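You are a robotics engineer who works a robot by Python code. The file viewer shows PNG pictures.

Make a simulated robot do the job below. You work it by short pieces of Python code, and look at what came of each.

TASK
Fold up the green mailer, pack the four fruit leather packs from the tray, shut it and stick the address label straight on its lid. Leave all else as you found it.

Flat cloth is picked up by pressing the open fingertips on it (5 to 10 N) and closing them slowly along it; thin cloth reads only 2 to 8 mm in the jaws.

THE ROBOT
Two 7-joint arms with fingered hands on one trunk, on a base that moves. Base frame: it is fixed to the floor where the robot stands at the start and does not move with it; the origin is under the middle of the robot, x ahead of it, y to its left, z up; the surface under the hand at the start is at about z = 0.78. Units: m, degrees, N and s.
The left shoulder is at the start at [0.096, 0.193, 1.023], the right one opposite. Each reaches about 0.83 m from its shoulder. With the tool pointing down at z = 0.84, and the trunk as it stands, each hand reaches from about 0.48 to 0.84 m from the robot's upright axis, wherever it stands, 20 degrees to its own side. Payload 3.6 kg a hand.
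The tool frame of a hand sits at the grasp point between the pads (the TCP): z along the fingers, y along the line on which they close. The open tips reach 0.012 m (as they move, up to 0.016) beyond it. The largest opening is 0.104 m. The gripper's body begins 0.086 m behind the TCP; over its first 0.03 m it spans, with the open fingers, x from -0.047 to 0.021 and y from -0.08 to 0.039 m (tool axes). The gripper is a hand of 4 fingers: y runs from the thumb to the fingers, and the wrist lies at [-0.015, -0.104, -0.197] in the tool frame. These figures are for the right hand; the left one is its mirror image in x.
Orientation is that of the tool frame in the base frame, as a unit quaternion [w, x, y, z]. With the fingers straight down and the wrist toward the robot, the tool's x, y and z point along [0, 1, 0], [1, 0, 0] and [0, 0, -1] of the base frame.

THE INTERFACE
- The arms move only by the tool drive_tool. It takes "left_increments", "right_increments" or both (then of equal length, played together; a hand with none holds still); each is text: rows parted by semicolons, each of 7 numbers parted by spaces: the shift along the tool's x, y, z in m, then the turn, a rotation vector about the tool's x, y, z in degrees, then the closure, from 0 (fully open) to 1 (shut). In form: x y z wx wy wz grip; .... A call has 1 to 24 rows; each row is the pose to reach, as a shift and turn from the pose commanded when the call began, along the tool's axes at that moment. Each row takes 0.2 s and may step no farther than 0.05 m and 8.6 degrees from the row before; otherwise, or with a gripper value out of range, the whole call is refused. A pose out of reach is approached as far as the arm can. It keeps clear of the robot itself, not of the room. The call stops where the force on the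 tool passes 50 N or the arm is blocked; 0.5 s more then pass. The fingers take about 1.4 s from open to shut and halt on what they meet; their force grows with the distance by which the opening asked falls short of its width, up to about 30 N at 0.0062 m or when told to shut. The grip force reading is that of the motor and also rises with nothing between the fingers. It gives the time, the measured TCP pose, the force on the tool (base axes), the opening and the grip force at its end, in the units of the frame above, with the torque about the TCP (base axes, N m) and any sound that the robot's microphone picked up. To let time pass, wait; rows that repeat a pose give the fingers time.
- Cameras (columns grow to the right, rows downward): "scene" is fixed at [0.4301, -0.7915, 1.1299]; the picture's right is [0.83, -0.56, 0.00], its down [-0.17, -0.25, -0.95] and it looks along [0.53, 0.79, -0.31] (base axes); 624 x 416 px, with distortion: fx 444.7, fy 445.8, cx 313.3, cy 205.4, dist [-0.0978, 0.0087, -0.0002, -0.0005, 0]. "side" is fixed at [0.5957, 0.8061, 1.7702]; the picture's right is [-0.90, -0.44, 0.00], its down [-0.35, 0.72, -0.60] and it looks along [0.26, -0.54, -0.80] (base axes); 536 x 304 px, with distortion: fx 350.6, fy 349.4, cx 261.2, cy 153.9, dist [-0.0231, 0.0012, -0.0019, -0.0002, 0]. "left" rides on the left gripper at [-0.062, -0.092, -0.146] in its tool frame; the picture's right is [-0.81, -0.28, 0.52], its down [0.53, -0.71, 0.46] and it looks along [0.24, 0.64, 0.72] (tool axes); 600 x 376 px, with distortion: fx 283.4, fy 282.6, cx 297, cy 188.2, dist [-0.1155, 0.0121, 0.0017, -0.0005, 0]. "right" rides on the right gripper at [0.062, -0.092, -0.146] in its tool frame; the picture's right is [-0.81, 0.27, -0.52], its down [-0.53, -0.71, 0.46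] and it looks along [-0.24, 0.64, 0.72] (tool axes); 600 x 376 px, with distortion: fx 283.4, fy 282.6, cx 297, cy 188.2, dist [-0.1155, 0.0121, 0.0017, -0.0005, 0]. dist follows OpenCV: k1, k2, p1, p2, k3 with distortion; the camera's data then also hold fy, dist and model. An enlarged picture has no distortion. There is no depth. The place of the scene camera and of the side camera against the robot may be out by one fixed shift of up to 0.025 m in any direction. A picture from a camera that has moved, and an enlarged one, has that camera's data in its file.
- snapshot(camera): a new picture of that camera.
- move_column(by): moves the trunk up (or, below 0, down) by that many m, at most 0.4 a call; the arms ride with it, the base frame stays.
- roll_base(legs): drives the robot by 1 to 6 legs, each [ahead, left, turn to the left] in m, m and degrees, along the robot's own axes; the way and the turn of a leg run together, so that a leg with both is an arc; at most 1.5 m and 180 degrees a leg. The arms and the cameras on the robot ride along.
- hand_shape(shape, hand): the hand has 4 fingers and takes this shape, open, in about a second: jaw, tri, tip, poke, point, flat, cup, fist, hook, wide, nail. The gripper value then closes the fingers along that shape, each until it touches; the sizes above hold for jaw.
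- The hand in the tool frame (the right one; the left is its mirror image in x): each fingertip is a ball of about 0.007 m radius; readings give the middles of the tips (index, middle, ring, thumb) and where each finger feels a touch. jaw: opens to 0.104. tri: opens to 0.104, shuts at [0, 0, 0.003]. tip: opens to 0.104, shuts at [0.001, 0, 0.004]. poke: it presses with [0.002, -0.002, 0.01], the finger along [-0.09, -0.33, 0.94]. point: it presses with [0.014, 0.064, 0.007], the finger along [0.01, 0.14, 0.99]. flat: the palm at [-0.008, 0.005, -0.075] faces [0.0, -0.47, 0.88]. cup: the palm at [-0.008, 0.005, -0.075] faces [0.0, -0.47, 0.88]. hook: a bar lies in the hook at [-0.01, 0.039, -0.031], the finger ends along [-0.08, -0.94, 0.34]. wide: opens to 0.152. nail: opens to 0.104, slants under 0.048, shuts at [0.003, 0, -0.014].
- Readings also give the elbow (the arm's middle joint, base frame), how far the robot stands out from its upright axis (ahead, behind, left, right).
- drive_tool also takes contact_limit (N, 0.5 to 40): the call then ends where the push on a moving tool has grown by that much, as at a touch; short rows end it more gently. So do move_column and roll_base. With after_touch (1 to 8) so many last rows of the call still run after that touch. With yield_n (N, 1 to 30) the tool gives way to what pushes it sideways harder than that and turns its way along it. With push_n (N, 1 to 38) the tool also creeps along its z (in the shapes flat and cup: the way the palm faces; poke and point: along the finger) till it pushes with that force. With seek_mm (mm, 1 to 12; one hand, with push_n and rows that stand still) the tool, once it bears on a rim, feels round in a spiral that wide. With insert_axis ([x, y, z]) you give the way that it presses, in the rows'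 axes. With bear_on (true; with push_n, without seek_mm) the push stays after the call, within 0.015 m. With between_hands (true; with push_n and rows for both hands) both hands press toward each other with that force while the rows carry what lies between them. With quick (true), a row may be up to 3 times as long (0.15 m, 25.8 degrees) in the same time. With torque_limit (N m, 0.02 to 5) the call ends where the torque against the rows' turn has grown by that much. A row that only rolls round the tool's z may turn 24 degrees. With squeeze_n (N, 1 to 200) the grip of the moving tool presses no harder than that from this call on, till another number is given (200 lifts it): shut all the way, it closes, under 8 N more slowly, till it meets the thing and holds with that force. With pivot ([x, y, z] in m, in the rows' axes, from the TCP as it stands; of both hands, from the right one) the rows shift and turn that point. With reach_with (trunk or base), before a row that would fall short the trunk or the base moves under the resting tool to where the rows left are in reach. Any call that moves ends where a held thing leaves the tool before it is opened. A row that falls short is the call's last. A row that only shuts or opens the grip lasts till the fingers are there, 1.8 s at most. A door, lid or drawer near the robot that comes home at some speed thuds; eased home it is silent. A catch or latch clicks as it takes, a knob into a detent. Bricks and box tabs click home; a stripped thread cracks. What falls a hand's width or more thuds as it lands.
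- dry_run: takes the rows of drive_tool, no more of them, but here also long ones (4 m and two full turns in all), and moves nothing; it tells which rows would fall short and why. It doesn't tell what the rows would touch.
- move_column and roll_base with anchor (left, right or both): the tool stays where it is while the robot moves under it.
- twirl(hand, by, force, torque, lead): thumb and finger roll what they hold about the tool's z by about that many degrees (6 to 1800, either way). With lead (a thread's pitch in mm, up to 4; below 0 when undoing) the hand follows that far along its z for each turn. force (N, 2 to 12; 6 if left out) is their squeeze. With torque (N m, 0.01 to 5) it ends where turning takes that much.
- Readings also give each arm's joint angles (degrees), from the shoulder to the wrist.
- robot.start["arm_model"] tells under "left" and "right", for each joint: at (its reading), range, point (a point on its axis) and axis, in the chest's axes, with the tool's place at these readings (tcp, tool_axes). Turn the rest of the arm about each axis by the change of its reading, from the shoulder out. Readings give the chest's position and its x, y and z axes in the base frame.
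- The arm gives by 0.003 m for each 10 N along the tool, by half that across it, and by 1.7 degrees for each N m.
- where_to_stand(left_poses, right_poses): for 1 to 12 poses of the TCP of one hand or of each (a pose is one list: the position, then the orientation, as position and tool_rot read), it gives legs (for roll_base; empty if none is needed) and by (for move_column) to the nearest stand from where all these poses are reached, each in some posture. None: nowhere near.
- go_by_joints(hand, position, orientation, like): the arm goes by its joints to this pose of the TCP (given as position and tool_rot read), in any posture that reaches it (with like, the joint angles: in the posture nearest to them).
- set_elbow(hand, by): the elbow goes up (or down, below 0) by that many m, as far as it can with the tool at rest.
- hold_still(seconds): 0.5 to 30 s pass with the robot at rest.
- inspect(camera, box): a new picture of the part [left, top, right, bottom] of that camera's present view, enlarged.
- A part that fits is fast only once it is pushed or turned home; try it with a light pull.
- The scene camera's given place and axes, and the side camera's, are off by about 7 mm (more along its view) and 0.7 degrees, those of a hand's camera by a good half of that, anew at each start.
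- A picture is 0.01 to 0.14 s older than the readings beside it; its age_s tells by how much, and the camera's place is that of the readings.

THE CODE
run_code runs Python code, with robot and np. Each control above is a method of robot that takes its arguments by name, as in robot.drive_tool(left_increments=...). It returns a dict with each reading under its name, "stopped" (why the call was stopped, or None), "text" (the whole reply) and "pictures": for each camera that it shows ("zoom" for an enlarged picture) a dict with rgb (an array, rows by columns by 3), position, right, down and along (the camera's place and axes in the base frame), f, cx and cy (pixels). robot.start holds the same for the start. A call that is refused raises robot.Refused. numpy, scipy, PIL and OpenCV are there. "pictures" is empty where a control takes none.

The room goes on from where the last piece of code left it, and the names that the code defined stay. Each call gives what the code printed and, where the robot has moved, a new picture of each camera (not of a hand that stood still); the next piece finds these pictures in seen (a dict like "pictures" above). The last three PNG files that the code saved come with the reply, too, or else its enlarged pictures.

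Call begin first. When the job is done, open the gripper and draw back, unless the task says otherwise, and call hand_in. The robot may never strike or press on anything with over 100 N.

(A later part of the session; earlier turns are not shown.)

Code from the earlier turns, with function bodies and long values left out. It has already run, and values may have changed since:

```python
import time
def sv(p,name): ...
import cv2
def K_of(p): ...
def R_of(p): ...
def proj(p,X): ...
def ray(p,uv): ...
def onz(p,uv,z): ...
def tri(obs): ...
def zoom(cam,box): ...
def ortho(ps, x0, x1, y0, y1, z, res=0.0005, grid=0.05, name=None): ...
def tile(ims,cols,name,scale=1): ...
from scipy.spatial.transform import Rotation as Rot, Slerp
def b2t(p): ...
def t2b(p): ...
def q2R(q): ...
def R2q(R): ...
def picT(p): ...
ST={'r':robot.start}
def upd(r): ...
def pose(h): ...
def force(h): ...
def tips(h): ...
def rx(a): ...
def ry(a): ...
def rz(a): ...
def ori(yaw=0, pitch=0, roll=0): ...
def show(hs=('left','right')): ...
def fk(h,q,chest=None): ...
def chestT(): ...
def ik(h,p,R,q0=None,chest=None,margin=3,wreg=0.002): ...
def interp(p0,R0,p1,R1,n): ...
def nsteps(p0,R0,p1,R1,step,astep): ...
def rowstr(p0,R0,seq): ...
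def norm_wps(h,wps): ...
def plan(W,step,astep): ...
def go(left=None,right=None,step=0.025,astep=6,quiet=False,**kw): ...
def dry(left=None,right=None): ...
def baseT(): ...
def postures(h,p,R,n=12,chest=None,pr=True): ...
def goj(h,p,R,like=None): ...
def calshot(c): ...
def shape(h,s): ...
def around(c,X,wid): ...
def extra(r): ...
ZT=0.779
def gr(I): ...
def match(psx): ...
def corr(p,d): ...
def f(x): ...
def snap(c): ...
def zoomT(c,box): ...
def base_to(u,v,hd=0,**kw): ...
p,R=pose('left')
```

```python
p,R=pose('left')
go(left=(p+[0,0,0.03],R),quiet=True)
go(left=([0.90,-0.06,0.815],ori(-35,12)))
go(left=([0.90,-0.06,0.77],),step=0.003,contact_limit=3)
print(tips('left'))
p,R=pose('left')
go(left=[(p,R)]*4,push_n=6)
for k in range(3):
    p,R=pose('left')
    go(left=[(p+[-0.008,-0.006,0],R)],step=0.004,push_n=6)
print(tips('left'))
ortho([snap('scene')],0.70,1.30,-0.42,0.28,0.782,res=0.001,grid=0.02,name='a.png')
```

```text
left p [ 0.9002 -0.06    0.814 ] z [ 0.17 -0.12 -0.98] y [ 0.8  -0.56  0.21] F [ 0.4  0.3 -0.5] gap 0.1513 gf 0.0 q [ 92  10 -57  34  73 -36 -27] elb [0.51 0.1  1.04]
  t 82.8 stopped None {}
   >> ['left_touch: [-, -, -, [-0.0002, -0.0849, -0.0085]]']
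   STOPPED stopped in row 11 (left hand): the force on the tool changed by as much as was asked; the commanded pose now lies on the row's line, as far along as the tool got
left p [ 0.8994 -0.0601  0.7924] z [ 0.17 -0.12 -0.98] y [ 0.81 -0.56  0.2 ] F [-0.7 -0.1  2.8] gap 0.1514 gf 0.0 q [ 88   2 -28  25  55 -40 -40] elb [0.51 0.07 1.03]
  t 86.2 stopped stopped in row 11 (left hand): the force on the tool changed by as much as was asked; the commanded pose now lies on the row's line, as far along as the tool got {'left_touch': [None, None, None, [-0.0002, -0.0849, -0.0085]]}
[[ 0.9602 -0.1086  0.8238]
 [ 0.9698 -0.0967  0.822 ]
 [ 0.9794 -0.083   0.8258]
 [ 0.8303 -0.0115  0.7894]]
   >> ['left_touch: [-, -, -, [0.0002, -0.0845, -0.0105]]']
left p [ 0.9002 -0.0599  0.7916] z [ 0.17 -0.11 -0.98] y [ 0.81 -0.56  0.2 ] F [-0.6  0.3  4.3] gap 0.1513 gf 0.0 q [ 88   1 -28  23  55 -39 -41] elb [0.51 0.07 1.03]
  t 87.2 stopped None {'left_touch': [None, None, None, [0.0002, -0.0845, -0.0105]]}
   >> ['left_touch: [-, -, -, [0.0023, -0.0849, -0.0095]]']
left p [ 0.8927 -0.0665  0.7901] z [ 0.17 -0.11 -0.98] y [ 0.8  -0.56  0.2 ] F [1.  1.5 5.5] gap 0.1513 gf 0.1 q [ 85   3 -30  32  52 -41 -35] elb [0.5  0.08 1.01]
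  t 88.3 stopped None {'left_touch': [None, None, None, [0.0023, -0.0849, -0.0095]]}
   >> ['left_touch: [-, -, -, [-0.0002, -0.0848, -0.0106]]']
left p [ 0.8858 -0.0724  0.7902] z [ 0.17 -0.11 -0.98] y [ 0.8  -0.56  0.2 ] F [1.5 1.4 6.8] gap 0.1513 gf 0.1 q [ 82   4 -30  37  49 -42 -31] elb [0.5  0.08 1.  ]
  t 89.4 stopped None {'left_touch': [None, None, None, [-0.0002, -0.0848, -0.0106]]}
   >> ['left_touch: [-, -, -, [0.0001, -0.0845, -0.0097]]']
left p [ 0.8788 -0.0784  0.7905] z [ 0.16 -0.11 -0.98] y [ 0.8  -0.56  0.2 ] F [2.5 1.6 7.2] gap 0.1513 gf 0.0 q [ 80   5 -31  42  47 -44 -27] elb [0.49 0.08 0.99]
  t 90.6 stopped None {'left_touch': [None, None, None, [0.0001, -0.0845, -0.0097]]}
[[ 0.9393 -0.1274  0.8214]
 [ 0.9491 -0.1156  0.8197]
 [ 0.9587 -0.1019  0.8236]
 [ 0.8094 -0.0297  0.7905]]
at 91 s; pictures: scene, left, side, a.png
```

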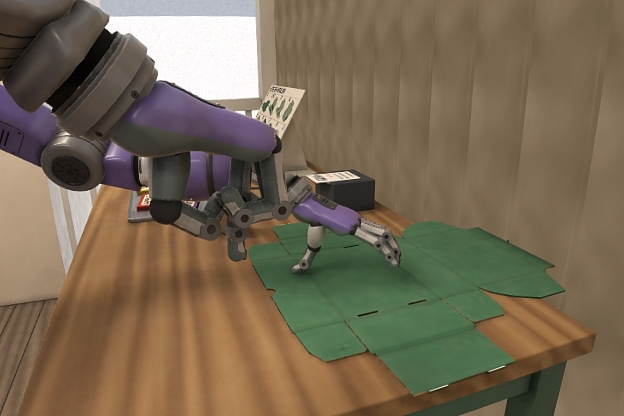

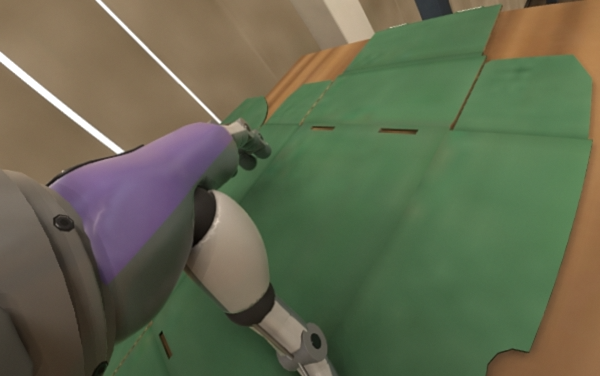

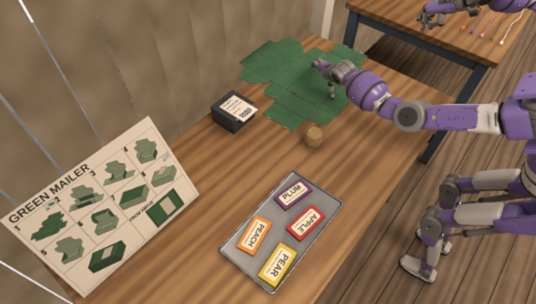

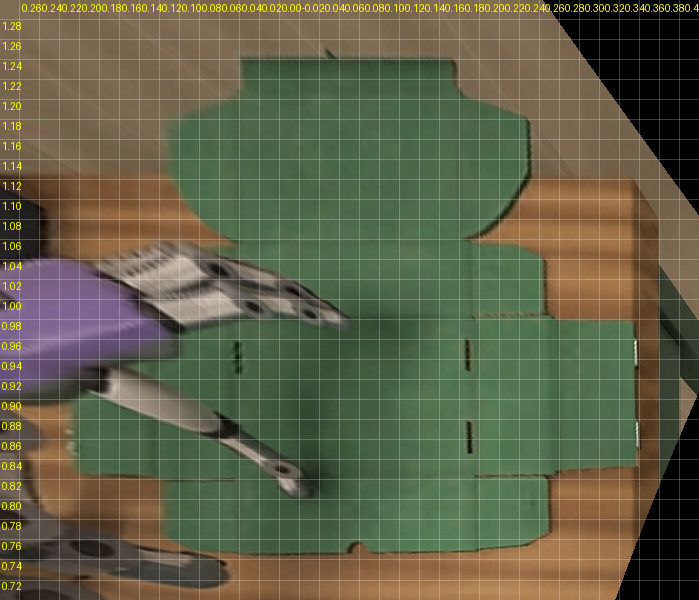

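```python
p,R=pose('left')
go(left=(p+[-0.03,0.05,0.07],R),quiet=True)
# blank model: name -> (parent, hinge point, hinge axis, polygon)
PAN={}
def rect(x0,x1,y0,y1): return [(x0,y0),(x1,y0),(x1,y1),(x0,y1)]
PAN['base']=(None,None,None,rect(-0.078,0.078,-0.121,0.121))
PAN['front']=('base',(-0.078,0),(0,1,0),[(-0.078,-0.1185),(-0.078,0.1185),(-0.155,0.1185),(-0.155,0.0105),(-0.147,0.007),(-0.144,0),(-0.147,-0.007),(-0.155,-0.0105),(-0.155,-0.1185)])
PAN['back']=('base',(0.078,0),(0,-1,0),rect(0.078,0.156,-0.1185,0.1185))
PAN['lid']=('back',(0.156,0),(0,-1,0),rect(0.156,0.308,-0.111,0.111))
PAN['tuck']=('lid',(0.308,0),(0,-1,0),[(0.308,-0.106),(0.352,-0.106),(0.366,-0.10),(0.372,-0.086),(0.372,0.086),(0.366,0.10),(0.352,0.106),(0.308,0.106)])
for s,n in ((1,'L'),(-1,'R')):
    ear=[(0.0795,0.1185),(0.0795,0.188),(0.084,0.192),(0.137,0.192),(0.150,0.167),(0.153,0.1185)]
    PAN['ef'+n]=('front',(0,s*0.1185),(s,0,0),[(-x,s*y) for x,y in ear])
    PAN['eb'+n]=('back',(0,s*0.1185),(s,0,0),[(x,s*y) for x,y in ear])
    PAN['fl'+n]=('lid',(0,s*0.111),(s,0,0),[(x,s*y) for x,y in [(0.158,0.111),(0.162,0.126),(0.172,0.141),(0.185,0.152),(0.222,0.179),(0.277,0.179),(0.301,0.111)]])
    PAN['out'+n]=('base',(0,s*0.121),(s,0,0),rect(-0.079,0.079,s*0.121,s*0.198))
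    PAN['sp'+n]=('out'+n,(0,s*0.198),(s,0,0),rect(-0.075,0.075,s*0.198,s*0.205))
    PAN['in'+n]=('sp'+n,(0,s*0.205),(s,0,0),[(x,s*y) for x,y in [(-0.075,0.205),(0.075,0.205),(0.072,0.2815),(0.056,0.2815),(0.054,0.285),(0.029,0.285),(0.027,0.2815),(-0.027,0.2815),(-0.029,0.285),(-0.054,0.285),(-0.056,0.2815),(-0.072,0.2815)]])
B=dict(u=0.9088,v=-0.0708,yaw=0.0,**{k:0.0 for k in PAN if k!='base'})
def PT(name,b=None):
    b=B if b is None else b
    par,hp,ax,_=PAN[name]
    if par is None: return rz(b['yaw']),np.array([b['u'],b['v'],0.7805])
    R,t=PT(par,b); Ri=Rot.from_rotvec(np.array(ax,float)*np.radians(b[name])).as_matrix(); P=np.array([*hp,0.])
    return R@Ri,t+R@(P-Ri@P)
def W(name,x,y,z=0.0,b=None,**ov):
    b=dict(B if b is None else b,**ov); R,t=PT(name,b); return R@np.array([x,y,z])+t
def poly3(name,b=None,z=0.0015):
    R,t=PT(name,b); return np.array([[x,y,z] for x,y in PAN[name][3]])@R.T+t
def dens(P,n=6): return np.concatenate([P[i]+(P[(i+1)%len(P)]-P[i])*np.linspace(0,1,n,endpoint=False)[:,None] for i in range(len(P))])
def overlay(p,b=None,scale=2,pts=None):
    im=cv2.resize(p['rgb'],None,fx=scale,fy=scale,interpolation=cv2.INTER_CUBIC)
    for n in PAN:
        P=dens(poly3(n,b)); Y=(P-p['position'])@R_of(p).T; ok=(Y[:,2]>0.02)&(np.hypot(Y[:,0],Y[:,1])<1.8*Y[:,2])
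        q=(proj(p,P)+0.5)*scale-0.5
        for i in range(len(q)):
            j=(i+1)%len(q)
            if ok[i] and ok[j]: cv2.line(im,tuple(np.round(q[i]*16).astype(int)),tuple(np.round(q[j]*16).astype(int)),(255,255,0),1,cv2.LINE_AA,4)
    if pts is not None:
        for q in (proj(p,pts)+0.5)*scale: cv2.circle(im,tuple(np.round(q).astype(int)),3,(255,0,0),-1)
    return im
def masks(p):
    a=cv2.GaussianBlur(p['rgb'],(0,0),0.7).astype(np.float32); r,g,b=a[...,0],a[...,1],a[...,2]
    green=((g-r)/(g+r+8)>0.09)&((g-b)/(g+b+8)>0.09)
    brown=((r-g)/(g+r+8)>0.05)&((g-b)/(g+b+8)>0.09)
    return green,brown
def sil(p,b,ss=2):
    H,Wd=p['rgb'].shape[:2]; m=np.zeros((H*ss,Wd*ss),np.uint8)
    for n in PAN:
      for z in (0.0015,-0.0015):
        P=dens(poly3(n,b,z),4); Y=(P-p['position'])@R_of(p).T
        Y[:,2]=np.maximum(Y[:,2],np.hypot(Y[:,0],Y[:,1])/1.8); P=Y@R_of(p)+p['position']
        cv2.fillPoly(m,[np.round(((proj(p,P)+0.5)*ss-0.5)*16).astype(np.int32)],255,cv2.LINE_8,4)
    return cv2.resize(m,(Wd,H),interpolation=cv2.INTER_AREA).astype(np.float32)/255
def fit(pics,keys,b0=None,rounds=(8,4,2,1,0.5,0.25),pr=True):
    b=dict(B if b0 is None else b0); M=[masks(p) for p in pics]
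    def cost(b):
        c=0
        for p,(g,br) in zip(pics,M):
            s=sil(p,b); c+=(1-s)[g].sum()+s[br].sum()
        return c
    c=cost(b)
    for st in rounds:
        for it in range(12):
            imp=False
            for k in keys:
                d=st*(0.001 if k in 'uv' else 0.3 if k=='yaw' else 1.5)
                for sg in (1,-1):
                    ok=False
                    while True:
                        b2=dict(b); b2[k]+=sg*d; c2=cost(b2)
                        if c2<c-1e-3: b,c=b2,c2; imp=ok=True
                        else: break
                    if ok: break
            if not imp: break
    if pr: print('fit',{k:round(b[k],4 if k in 'uv' else 1) for k in keys},round(float(c)))
    return b
def look(cs=('scene','side','left','right'),wid=None):
    out=[]
    c0=np.array([B['u']+0.05,B['v'],0.82])
    for c in cs:
        out.append(around(c,c0,{'scene':440,'side':220}[c]) if c in('scene','side') else snap(c))
    return out
def ov(pics,name='a.png',scale=1.3): tile([overlay(p,scale=scale) for p in pics],2,name)
r=upd(robot.move_column(by=-0.07))
shape('right','wide')
t0=time.time(); pics=look(); B=fit(pics,['u','v','yaw']); print(time.time()-t0); ov(pics); show()
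```

```text
fit {'u': 0.9018, 'v': -0.0733, 'yaw': 1.1} 7767
15.84309720993042
left p [ 0.8467 -0.0279  0.7902] z [ 0.16 -0.11 -0.98] y [ 0.81 -0.56  0.2 ] F [-1.1  0.6  6.5] gap 0.1513 gf 0.0 q [ 76  16 -26  74  43 -62 -16] elb [0.47 0.15 0.89]
right p [ 0.6599 -0.3614  0.9113] z [ 0.17  0.04 -0.98] y [0.95 0.26 0.18] F [0.3 0.5 0.7] gap 0.1458 gf 0.1 q [ 63  69 -24 131  55 -68  35] elb [ 0.33 -0.6   1.  ]
  t 94.2 stopped None {'left_touch': [None, None, None, [-0.0006, -0.085, -0.0104]]}
at 94 s; pictures: scene, right, left, side, a.png
```

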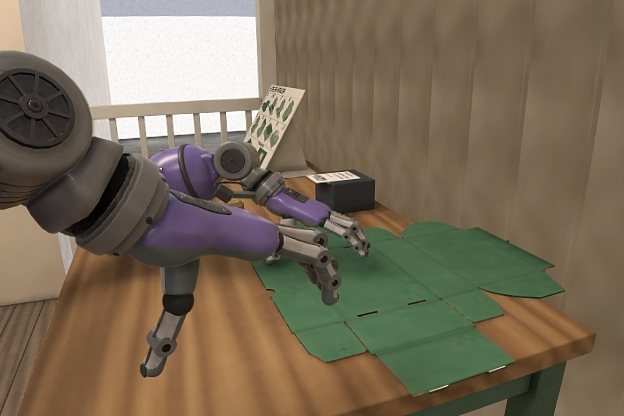

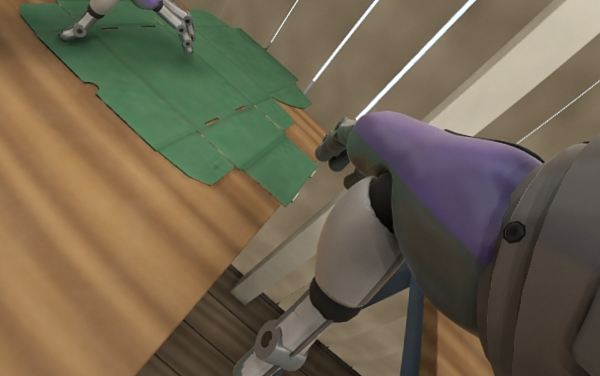

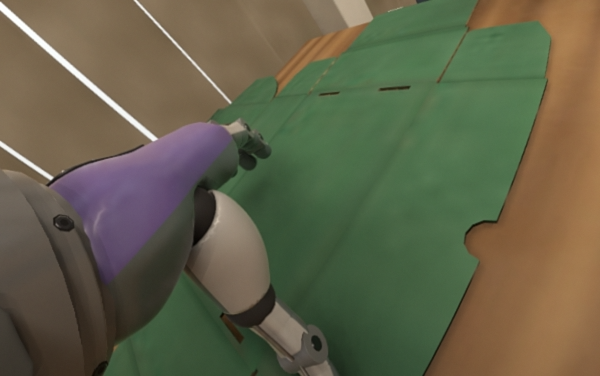

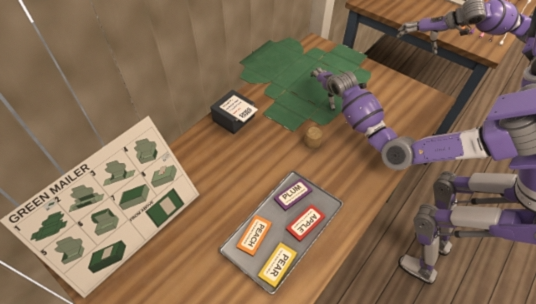

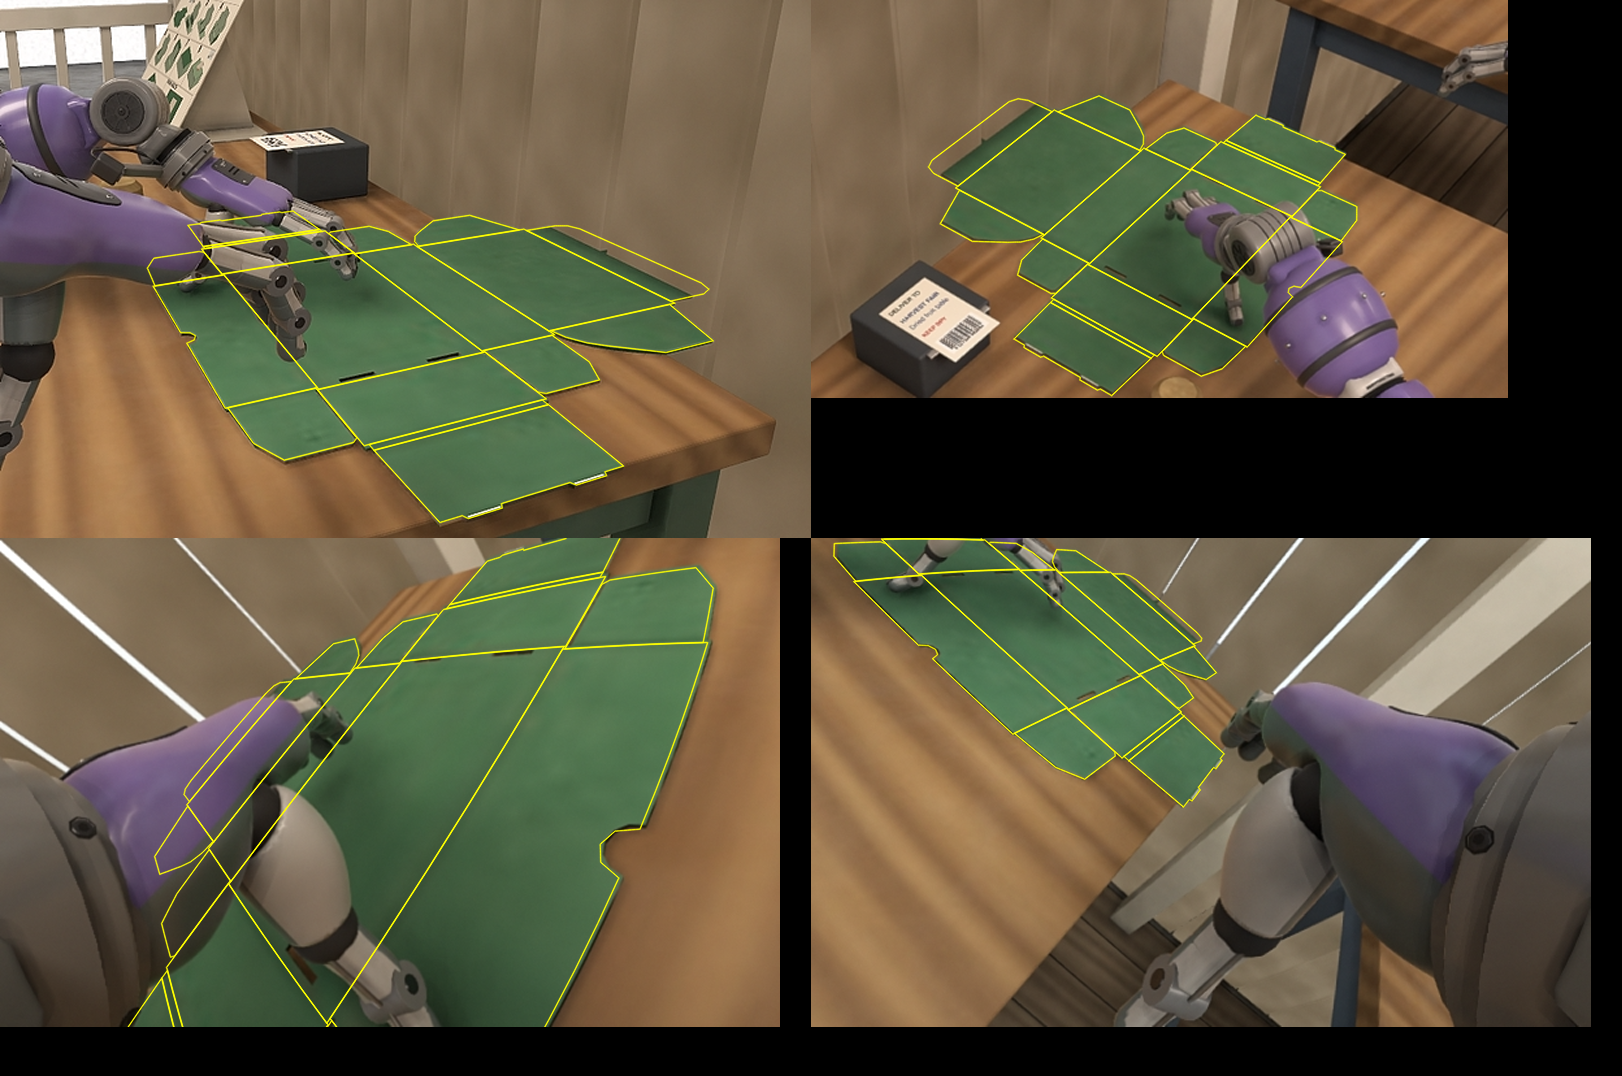

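```python
p,R=pose('left')
go(left=(p+[0,0,0.03],R),quiet=True)
r=upd(robot.set_elbow(hand='left',by=0.12)); print(extra(r)); show(['left'])
def tipat(h,i,X,R):
    return np.array(X,float)-R@np.array(ST['r'][h+'_fingertips'][i])
R=ori(-20,10)
go(left=(tipat('left',3,[0.86,-0.01,0.805],R),R),right=([0.62,-0.36,1.0],ori(15,10)))
go(left=(tipat('left',3,[0.86,-0.01,0.775],R),R),step=0.003,contact_limit=3)
p,R=pose('left')
go(left=[(p,R)]*4,push_n=8)
t1=tips('left')[3]
p,R=pose('left')
go(left=[(p+[-0.02,-0.025,0],R)],step=0.004,push_n=8)
print(tips('left')[3]-t1)
pics=look(('scene','side','right')); B=fit(pics,['u','v','yaw'],rounds=(4,1,0.5)); ov(pics)
```

```text
[]
left p [ 0.8456 -0.0273  0.8152] z [ 0.17 -0.12 -0.98] y [ 0.81 -0.55  0.21] F [ 0.3 -0.2 -0.8] gap 0.1515 gf 0.0 q [105  36 -82  76  69 -35  11] elb [0.5  0.23 1.02]
  t 96.8 stopped None {}
left p [ 0.9397 -0.0396  0.8039] z [ 0.16 -0.06 -0.98] y [ 0.92 -0.34  0.17] F [-0.7  0.1  0.4] gap 0.1515 gf 0.1 q [108  12 -79  35  71 -36   5] elb [0.55 0.11 1.02]
right p [ 0.6199 -0.3581  1.0003] z [ 0.17  0.04 -0.99] y [0.95 0.25 0.17] F [0.1 0.4 0.2] gap 0.1518 gf 0.1 q [ 74  73 -17 136  70 -80  38] elb [ 0.33 -0.61  1.04]
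  t 98.3 stopped None {}
   >> ['left_touch: [-, -, -, [0.0005, -0.0848, -0.0082]]']
   STOPPED stopped in row 8 (left hand): the force on the tool changed by as much as was asked; the commanded pose now lies on the row's line, as far along as the tool got
left p [ 0.9409 -0.0373  0.7886] z [ 0.16 -0.06 -0.99] y [ 0.93 -0.34  0.17] F [-0.8 -1.1  0.7] gap 0.1516 gf 0.0 q [106  10 -78  31  72 -35   1] elb [0.54 0.09 1.02]
  t 100.3 stopped stopped in row 8 (left hand): the force on the tool changed by as much as was asked; the commanded pose now lies on the row's line, as far along as the tool got {'left_touch': [None, None, None, [0.0005, -0.0848, -0.0082]]}
   >> ['left_touch: [-, -, -, [0.0005, -0.0851, -0.0116]]']
left p [ 0.9402 -0.0395  0.7861] z [ 0.15 -0.05 -0.99] y [ 0.93 -0.34  0.16] F [ 2.  -0.7  5.1] gap 0.1516 gf 0.1 q [106   8 -77  28  74 -35  -2] elb [0.54 0.09 1.02]
  t 101.4 stopped None {'left_touch': [None, None, None, [0.0005, -0.0851, -0.0116]]}
   >> ['left_touch: [-, -, -, [-0.0007, -0.0847, -0.0096]]']
left p [ 0.9203 -0.0629  0.7847] z [ 0.14 -0.06 -0.99] y [ 0.93 -0.34  0.15] F [3.3 2.6 9.3] gap 0.1516 gf 0.0 q [106  12 -80  42  64 -37  15] elb [0.54 0.11 1.01]
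  t 103.7 stopped None {'left_touch': [None, None, None, [-0.0007, -0.0847, -0.0096]]}
[-0.0196 -0.0256 -0.0025]
fit {'u': 0.8993, 'v': -0.0783, 'yaw': 1.5} 4504
at 104 s; pictures: scene, right, left, side, a.png
```

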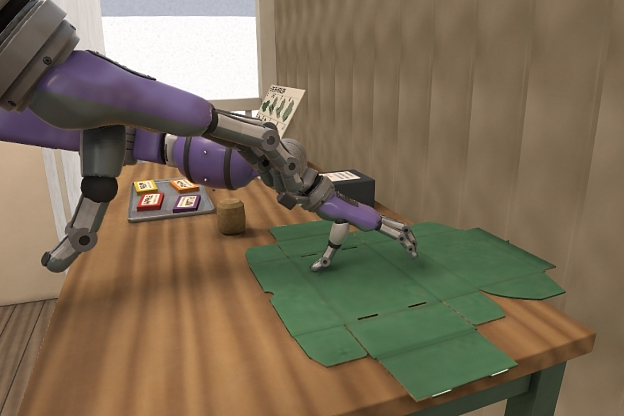

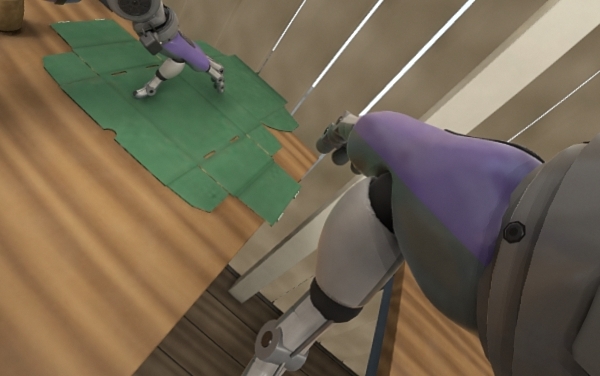

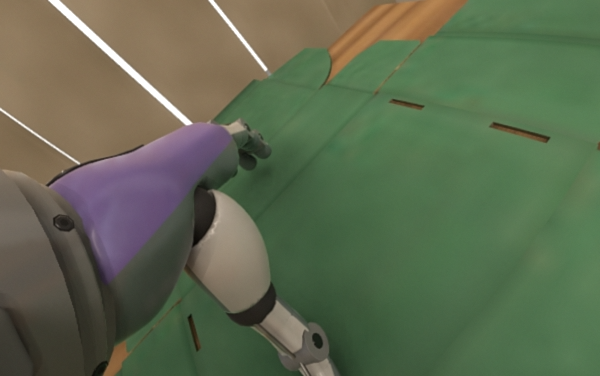

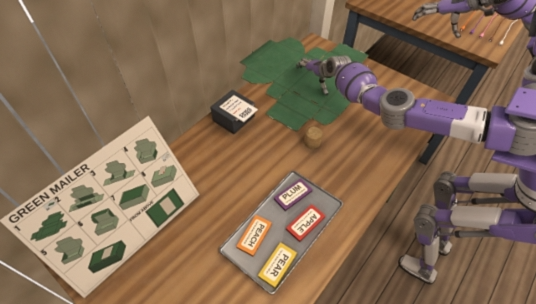

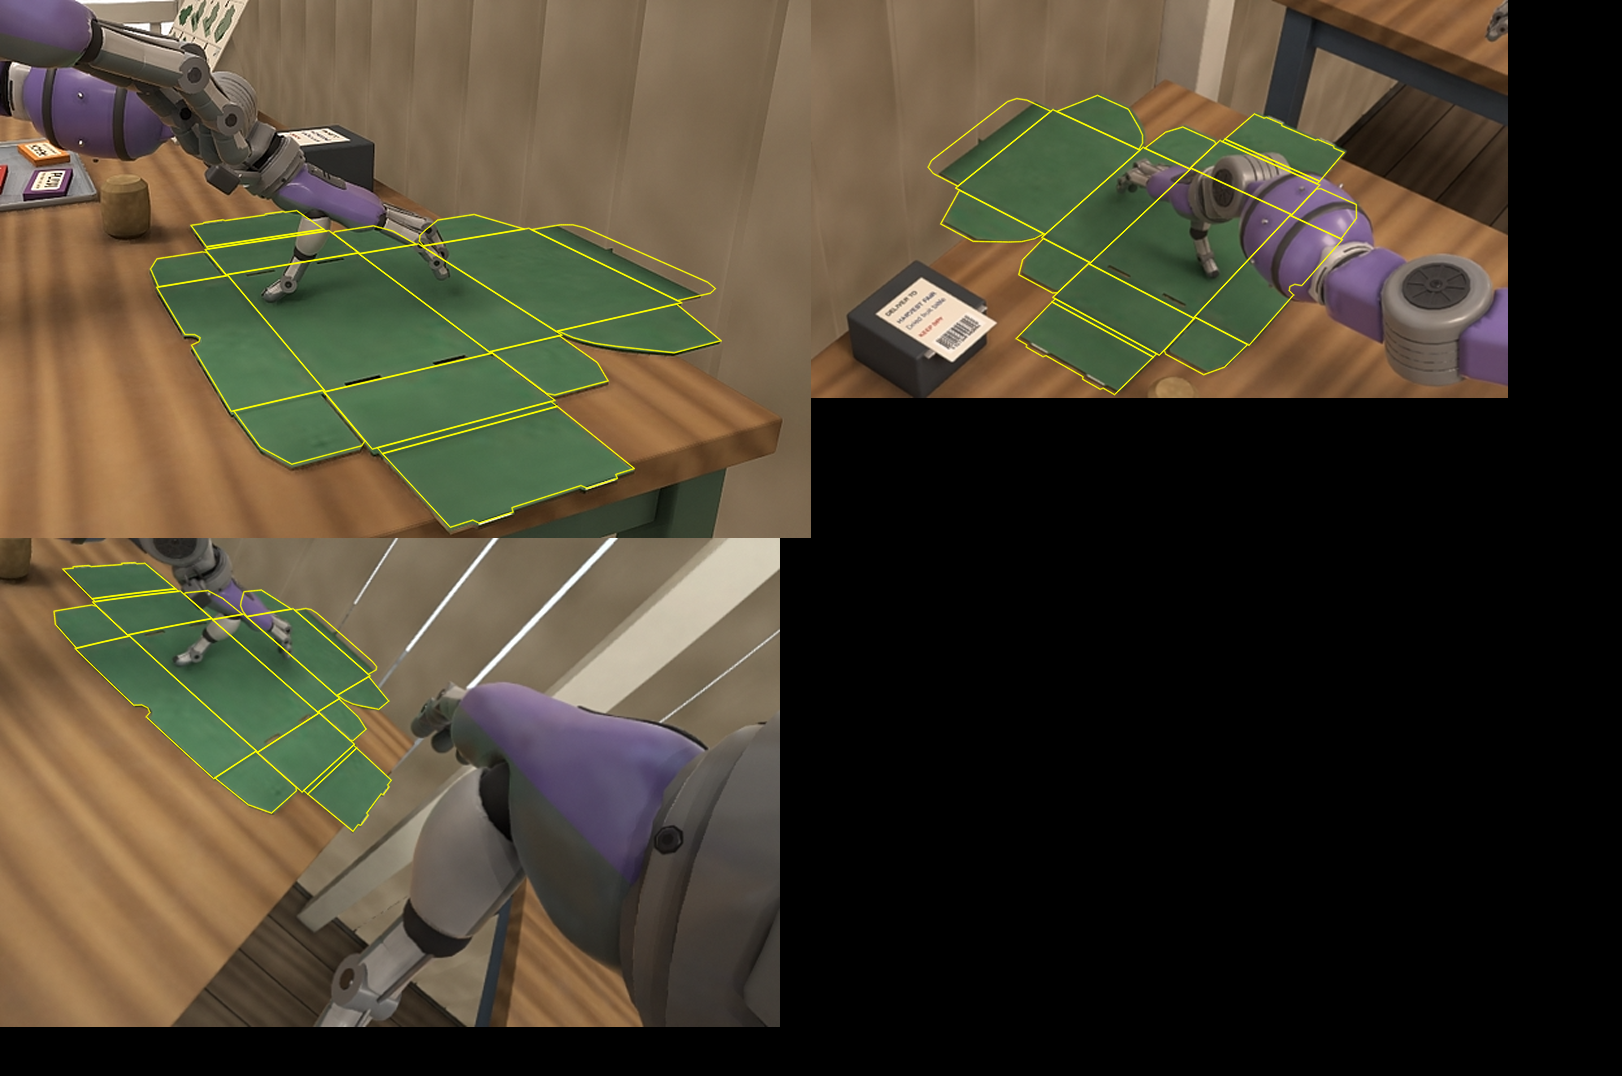

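```python
p,R=pose('left')
go(left=(p+[-0.04,0.02,0.07],R),quiet=True)
shape('left','jaw'); shape('right','jaw')
go(left=([0.84,0.03,0.86],ori(-25,10),1.0),right=(None,None,0.6))
base_to(0.10,-0.12)
def armclear(h,q=None):
    q=ST['r'][h+'_joint angles'] if q is None else q
    p,R,pts,ax=fk(h,q); el=pts[3]; wr=pts[5]
    S=[(el,0.055,'elbow'),(pts[4]+(wr-pts[4])*0.3,0.07,'fore'),(wr,0.055,'wrist'),(pts[6],0.05,'w2'),(p+R@np.array([0.062*(1 if h=='right' else -1),-0.092,-0.146]),0.025,'cam')]
    return {n:(np.round(c[:2],2).tolist(),round(float(c[2]-r-ZT),3)) for c,r,n in S}
R=ori(10,48); P=tipat('right',3,[0.72,-0.15,0.79],R)
for mg,q in postures('right',P,R)[:4]: print(armclear('right',q))
q,e,a=ik('right',P,R); print(q,e,a,armclear('right',q))
print(ST['r']['right_fingertips'])
```

```text
left p [0.8404 0.0299 0.8604] z [ 0.16 -0.07 -0.98] y [ 0.89 -0.42  0.17] F [-0.2 -0.4 -0.3] gap 0.0586 gf 0.0 q [108  43 -79  84  64 -45  21] elb [0.48 0.27 1.04]
right p [ 0.62   -0.3583  1.0001] z [ 0.17  0.05 -0.99] y [0.95 0.25 0.17] F [0.4 0.3 0.3] gap 0.0471 gf 10.3 q [ 74  73 -17 136  70 -80  38] elb [ 0.33 -0.61  1.04]
  t 108.4 stopped None {}
base [ 0.1018 -0.1187  0.    ] None []
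right 43 [ 80  32 -79 101 -35 -57  93] elb [ 0.39 -0.45  0.91]
right 43 [ 63  25 -55 101 -37 -46  74] elb [ 0.34 -0.42  0.85]
right 43 [ 62  25 -54 101 -37 -45  73] elb [ 0.34 -0.42  0.85]
right 19 [  54   18  -42  101  145   39 -119] elb [ 0.31 -0.39  0.82]
right 12 [ 40 -11 -11 101  -8 -25  -2] elb [ 0.25 -0.25  0.8 ]
right 3 [ 39 -20  -3 101   7 -25 -26] elb [ 0.24 -0.2   0.81]
{'elbow': ([0.39, -0.45], 0.079), 'fore': ([0.47, -0.33], 0.032), 'wrist': ([0.53, -0.2], 0.034), 'w2': ([0.58, -0.19], 0.034), 'cam': ([0.56, -0.12], 0.039)}
{'elbow': ([0.34, -0.42], 0.018), 'fore': ([0.45, -0.31], 0.001), 'wrist': ([0.53, -0.2], 0.034), 'w2': ([0.58, -0.19], 0.034), 'cam': ([0.56, -0.12], 0.039)}
{'elbow': ([0.34, -0.42], 0.016), 'fore': ([0.45, -0.31], -0.0), 'wrist': ([0.53, -0.2], 0.034), 'w2': ([0.58, -0.19], 0.034), 'cam': ([0.56, -0.12], 0.039)}
{'elbow': ([0.31, -0.39], -0.009), 'fore': ([0.43, -0.29], -0.013), 'wrist': ([0.53, -0.2], 0.034), 'w2': ([0.58, -0.19], 0.034), 'cam': ([0.56, -0.12], 0.039)}
[ 55.4733  19.2857 -43.9951 100.5636 -35.7887 -40.3193  63.1525] 2.0130776440198333e-06 0.00032494845816887587 {'elbow': ([0.32, -0.4], -0.006), 'fore': ([0.43, -0.3], -0.012), 'wrist': ([0.53, -0.2], 0.034), 'w2': ([0.58, -0.19], 0.034), 'cam': ([0.56, -0.12], 0.039)}
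[[0.006, 0.0286, 0.0037], [-0.011, 0.0283, 0.0039], [-0.0281, 0.029, 0.0002], [0.0003, -0.0289, 0.0034]]
at 110 s; pictures: scene, right, left, side
```

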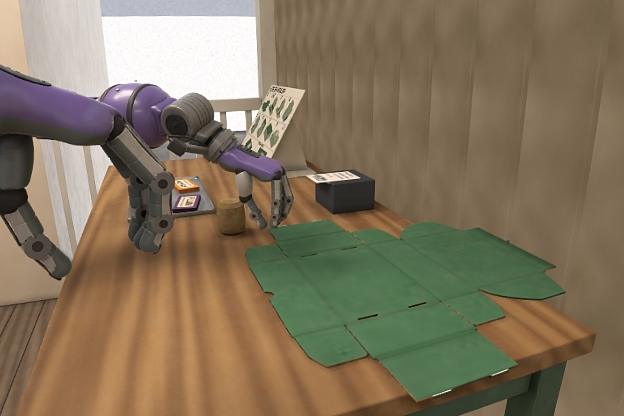

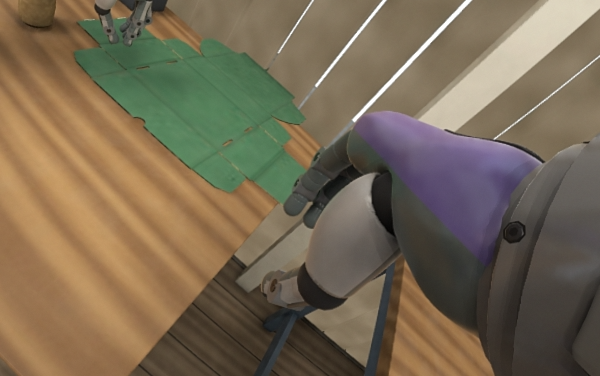

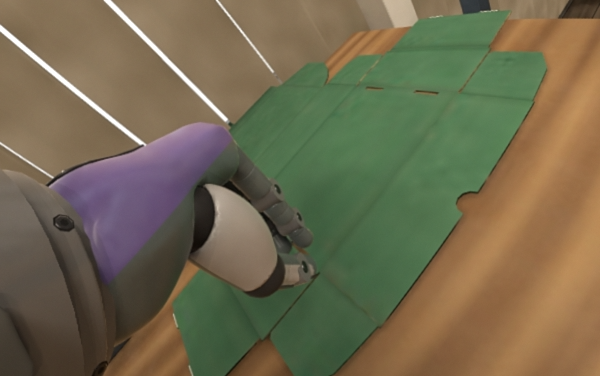

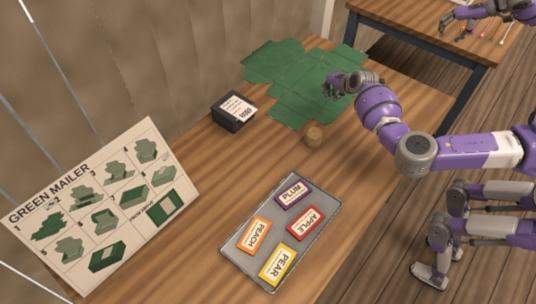

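```python
def press(h,X,R,n=6,i=None,g=None,hover=0.02):
    # bring TCP (or tip i) over X, touch, and keep a push
    P=np.array(X,float) if i is None else tipat(h,i,X,R)
    go(**{h:(P+[0,0,hover],R,g)},quiet=True)
    go(**{h:(P+[0,0,-0.012],R)},step=0.003,contact_limit=2.5,quiet=True)
    p,_=pose(h)
    go(**{h:[(p,R)]*5},push_n=n,bear_on=True)
R=ori(20,45)
go(right=(tipat('right',3,[0.715,-0.15,0.87],R),R))
r=upd(robot.set_elbow(hand='right',by=0.08)); print(extra(r)); show(['right']); print(armclear('right'))
press('left',[0.85,0.02,0.794],ori(-25,5),n=10)
go(right=(tipat('right',3,[0.725,-0.15,0.805],R),R)); print(armclear('right'))
go(right=(tipat('right',3,[0.725,-0.15,0.775],R),R),step=0.002,contact_limit=2.5); print(tips('right'))
tile([around('scene',tips('right')[3],104),around('left',tips('right')[3],100),around('right',tips('right')[3],120)],2,'a.png')
```

```text
right p [ 0.7334 -0.144   0.8943] z [ 0.66  0.24 -0.71] y [0.67 0.24 0.7 ] F [ 0.5 -0.5  0.6] gap 0.0424 gf 0.0 q [ 64  26 -42 110  -5 -44  44] elb [ 0.35 -0.43  0.86]
  t 113.0 stopped None {}
[]
right p [ 0.7329 -0.1444  0.8924] z [ 0.66  0.24 -0.71] y [0.67 0.24 0.71] F [ 0.2 -0.3 -0.1] gap 0.0424 gf 0.1 q [ 83  38 -68 111 -12 -48  73] elb [ 0.39 -0.48  0.94]
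  t 114.1 stopped None {}
{'elbow': ([0.39, -0.48], 0.105), 'fore': ([0.48, -0.35], 0.093), 'wrist': ([0.54, -0.23], 0.124), 'w2': ([0.59, -0.21], 0.122), 'cam': ([0.55, -0.14], 0.127)}
   STOPPED stopped in row 9 (left hand): the force on the tool changed by as much as was asked; the commanded pose now lies on the row's line, as far along as the tool got
   >> ['left_still pressing with: 10']
left p [0.8507 0.0196 0.7945] z [ 0.08 -0.04 -1.  ] y [ 0.9  -0.42  0.09] F [-2.4  2.  11.3] gap 0.0 gf 30.1 q [106  22 -76  45  77 -42  -4] elb [0.47 0.17 1.02]
  t 118.9 stopped None {}
   >> ['left_still pressing with: 10']
right p [ 0.744  -0.1441  0.8281] z [ 0.66  0.24 -0.71] y [0.67 0.24 0.71] F [-0.3  0.5 -0.2] gap 0.0428 gf 0.1 q [ 76  34 -67 101 -24 -40  79] elb [ 0.38 -0.47  0.91]
  t 120.5 stopped None {}
{'elbow': ([0.38, -0.47], 0.075), 'fore': ([0.48, -0.35], 0.044), 'wrist': ([0.55, -0.23], 0.061), 'w2': ([0.6, -0.21], 0.058), 'cam': ([0.56, -0.14], 0.063)}
   >> ['left_still pressing with: 10', 'right_touch: [-, -, -, [0.0043, -0.031, 0.0119]]']
   STOPPED stopped in row 12 (right hand): the force on the tool changed by as much as was asked; the commanded pose now lies on the row's line, as far along as the tool got
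right p [ 0.7412 -0.143   0.8099] z [ 0.66  0.24 -0.71] y [0.67 0.24 0.71] F [-0.6 -0.   1.7] gap 0.0419 gf 0.0 q [ 74  33 -66  99 -27 -38  80] elb [ 0.37 -0.46  0.9 ]
  t 123.4 stopped stopped in row 12 (right hand): the force on the tool changed by as much as was asked; the commanded pose now lies on the row's line, as far along as the tool got {'right_touch': [None, None, None, [0.0043, -0.031, 0.0119]]}
[[ 0.7607 -0.1296  0.8275]
 [ 0.7664 -0.1457  0.8271]
 [ 0.7702 -0.1625  0.8301]
 [ 0.7244 -0.1494  0.7881]]
at 123 s; pictures: scene, right, left, side, a.png
```

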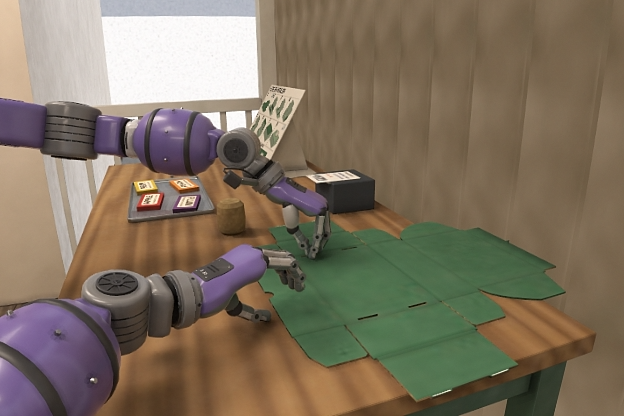

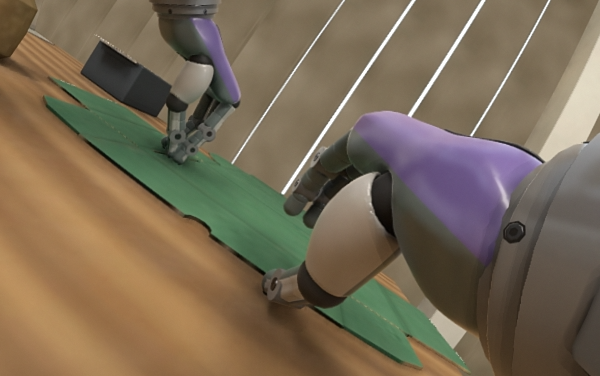

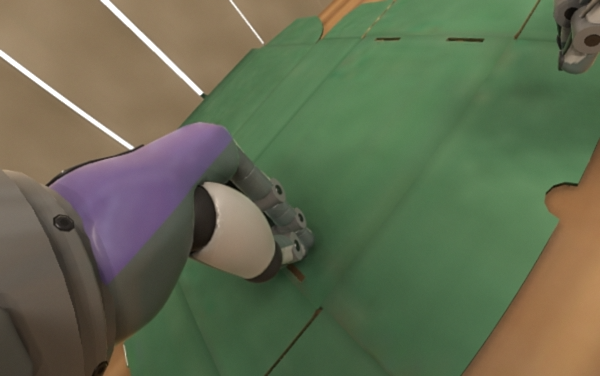

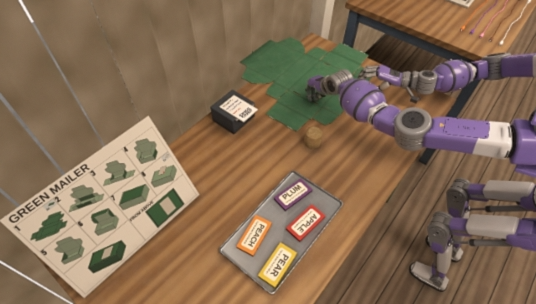

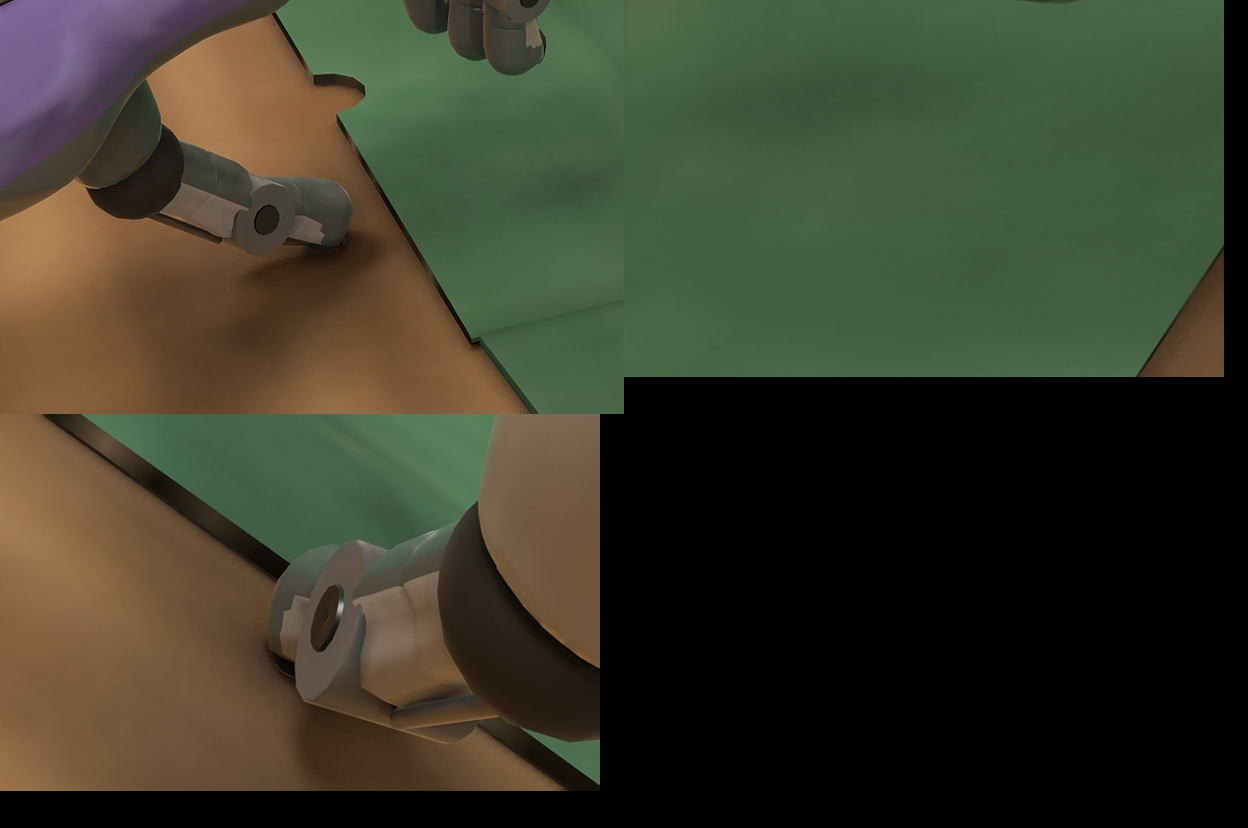

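```python
p,R=pose('right')
go(right=(p+[0,0,-0.0015],R),step=0.002)
for k in range(4):
    p,R=pose('right')
    r=go(right=(p+[0.007,0,0],R),step=0.002,contact_limit=5); print(tips('right')[3])
    if r['stopped']: break
tile([around('scene',tips('right')[3],104),around('right',tips('right')[3],160)],2,'a.png')
```

```text
>> ['left_still pressing with: 10', 'right_touch: [-, -, -, [0.0041, -0.0306, 0.012]]']
right p [ 0.7403 -0.1439  0.8097] z [ 0.66  0.24 -0.71] y [0.67 0.24 0.71] F [-0.2 -0.   2.3] gap 0.0425 gf 0.0 q [ 73  33 -66  99 -27 -38  80] elb [ 0.37 -0.46  0.9 ]
  t 124.1 stopped None {'right_touch': [None, None, None, [0.0041, -0.0306, 0.012]]}
   >> ['left_still pressing with: 10', 'right_touch: [-, -, -, [0.0041, -0.0338, 0.0125]]']
right p [ 0.7467 -0.1433  0.8109] z [ 0.66  0.24 -0.71] y [0.67 0.24 0.7 ] F [-2.1  0.   5.4] gap 0.0435 gf 0.0 q [ 74  32 -66  98 -27 -37  80] elb [ 0.37 -0.46  0.9 ]
  t 125.2 stopped None {'right_touch': [None, None, None, [0.0041, -0.0338, 0.0125]]}
[ 0.7282 -0.1486  0.7875]
   >> ['left_still pressing with: 10', 'right_touch: [-, -, -, [0.0038, -0.0323, 0.0121]]']
right p [ 0.7534 -0.1447  0.8118] z [ 0.66  0.24 -0.71] y [0.67 0.24 0.7 ] F [-1.6  0.6  4.8] gap 0.0421 gf 0.1 q [ 75  32 -65  96 -26 -36  80] elb [ 0.38 -0.45  0.9 ]
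  t 126.5 stopped None {'right_touch': [None, None, None, [0.0038, -0.0323, 0.0121]]}
[ 0.7365 -0.1508  0.7893]
   >> ['left_still pressing with: 10', 'right_touch: [-, -, -, [0.0004, -0.0324, 0.0119]]']
right p [ 0.7599 -0.143   0.8111] z [ 0.66  0.25 -0.71] y [0.67 0.24 0.7 ] F [-5.2 -0.5  5.8] gap 0.0439 gf 0.1 q [ 75  31 -65  94 -26 -35  80] elb [ 0.38 -0.45  0.9 ]
  t 127.7 stopped None {'right_touch': [None, None, None, [0.0004, -0.0324, 0.0119]]}
[ 0.7415 -0.1494  0.7874]
   >> ['left_still pressing with: 10', 'right_touch: [-, -, -, [0.001, -0.0325, 0.0123]]']
right p [ 0.7672 -0.1439  0.8128] z [ 0.66  0.24 -0.71] y [0.67 0.24 0.7 ] F [-5.5 -2.1  5.4] gap 0.0425 gf 0.0 q [ 76  31 -65  93 -26 -34  80] elb [ 0.38 -0.45  0.9 ]
  t 128.8 stopped None {'right_touch': [None, None, None, [0.001, -0.0325, 0.0123]]}
[ 0.7495 -0.1496  0.7904]
at 129 s; pictures: scene, right, side, a.png
```

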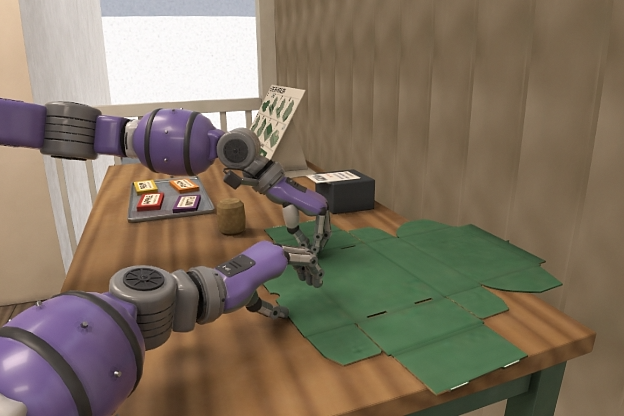

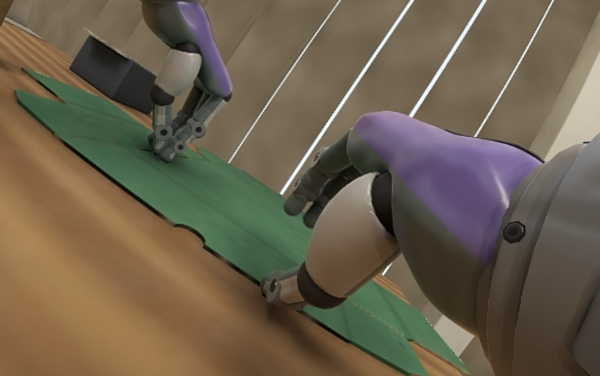

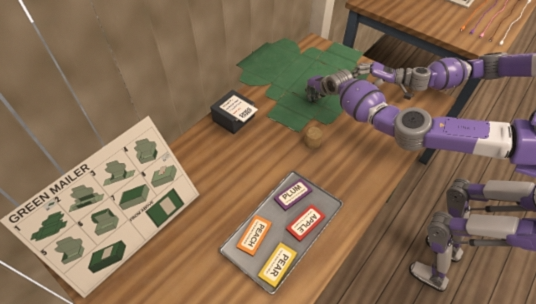

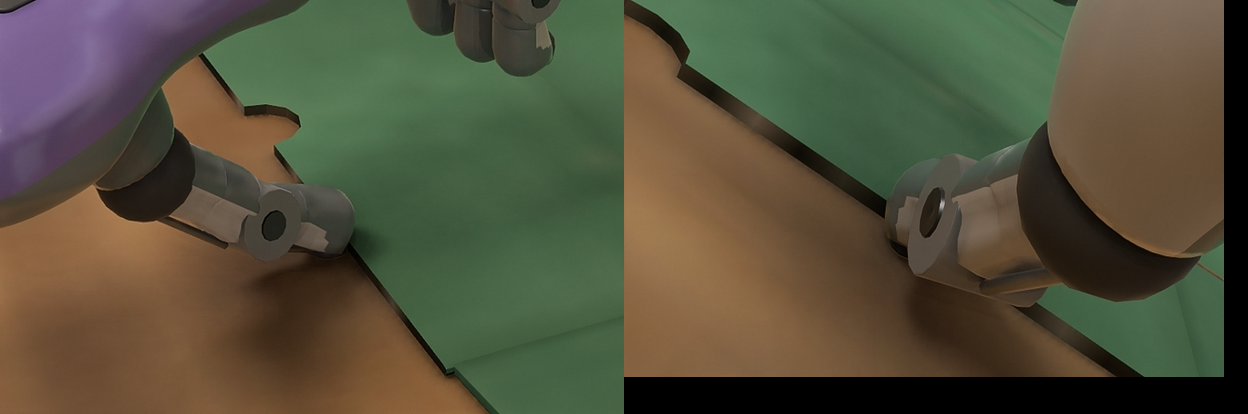

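```python
p,R=pose('right'); pl,Rl=pose('left')
go(right=[(p+[-0.015,0,0.005],R),(p+[-0.015,0,0.06],R),([0.72,-0.28,0.94],ori(10,20))],left=[(pl+[0,0,0.01],Rl),(pl+[0,0,0.06],Rl),([0.76,0.12,0.94],ori(-10,20))])
shape('left','poke'); shape('right','poke')
r=upd(robot.set_elbow(hand='right',by=0.08))
base_to(0.20,-0.08)
pics=look(); B=fit(pics,['u','v','yaw'],rounds=(4,1,0.5)); ov(pics); show()
for h,s in (('left',1),('right',-1)):
    R=ori(-s*10,18); P=tipat(h,0,W('base',0.092,s*0.205,0.007),R); q,e,a=ik(h,P,R); print(h,P,np.round(q),e,a,armclear(h,q))
```

```text
left p [0.7602 0.1192 0.9345] z [ 0.33 -0.05 -0.94] y [ 0.93 -0.17  0.34] F [ 0.8 -0.4  0.3] gap 0.0 gf 29.7 q [108  59 -72 101  50 -49  41] elb [0.36 0.33 1.06]
right p [ 0.723  -0.2792  0.9361] z [ 0.34  0.06 -0.94] y [0.92 0.16 0.35] F [-0.4 -0.3  0. ] gap 0.0413 gf 0.1 q [103  53 -68 114  37 -62  55] elb [ 0.38 -0.55  1.04]
  t 131.7 stopped None {}
base [ 0.2004 -0.0816  0.1   ] None []
fit {'u': 0.9063, 'v': -0.0783, 'yaw': 5.4} 7060
left p [0.8603 0.1567 0.9336] z [ 0.33 -0.06 -0.94] y [ 0.93 -0.17  0.33] F [-0.5  0.9  0.1] gap 0.0 gf 0.1 q [109  59 -74 101  50 -48  42] elb [0.46 0.37 1.06]
right p [ 0.821  -0.2417  0.9356] z [ 0.34  0.06 -0.94] y [0.92 0.16 0.35] F [-0.1  0.3 -0.1] gap 0.0 gf 0.0 q [ 130   55 -101  114   38  -52   71] elb [ 0.48 -0.51  1.12]
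  t 137.8 stopped None {}
left [0.9897 0.1373 0.7897] [102.  27. -75.  44.  63. -26.  13.] 9.754486040031636e-07 0.00025879785982812706 {'elbow': ([0.56, 0.23], 0.169), 'fore': ([0.7, 0.22], 0.12), 'wrist': ([0.83, 0.18], 0.111), 'w2': ([0.88, 0.17], 0.085), 'cam': ([0.85, 0.1], 0.096)}
right [ 1.0148 -0.2759  0.7895] [105.  15. -77.  22.  81. -23.  -7.] 6.040950208709854e-06 0.0012902696589329459 {'elbow': ([0.58, -0.33], 0.179), 'fore': ([0.73, -0.34], 0.125), 'wrist': ([0.86, -0.32], 0.111), 'w2': ([0.9, -0.31], 0.084), 'cam': ([0.87, -0.24], 0.096)}
at 138 s; pictures: scene, right, left, side, a.png
```

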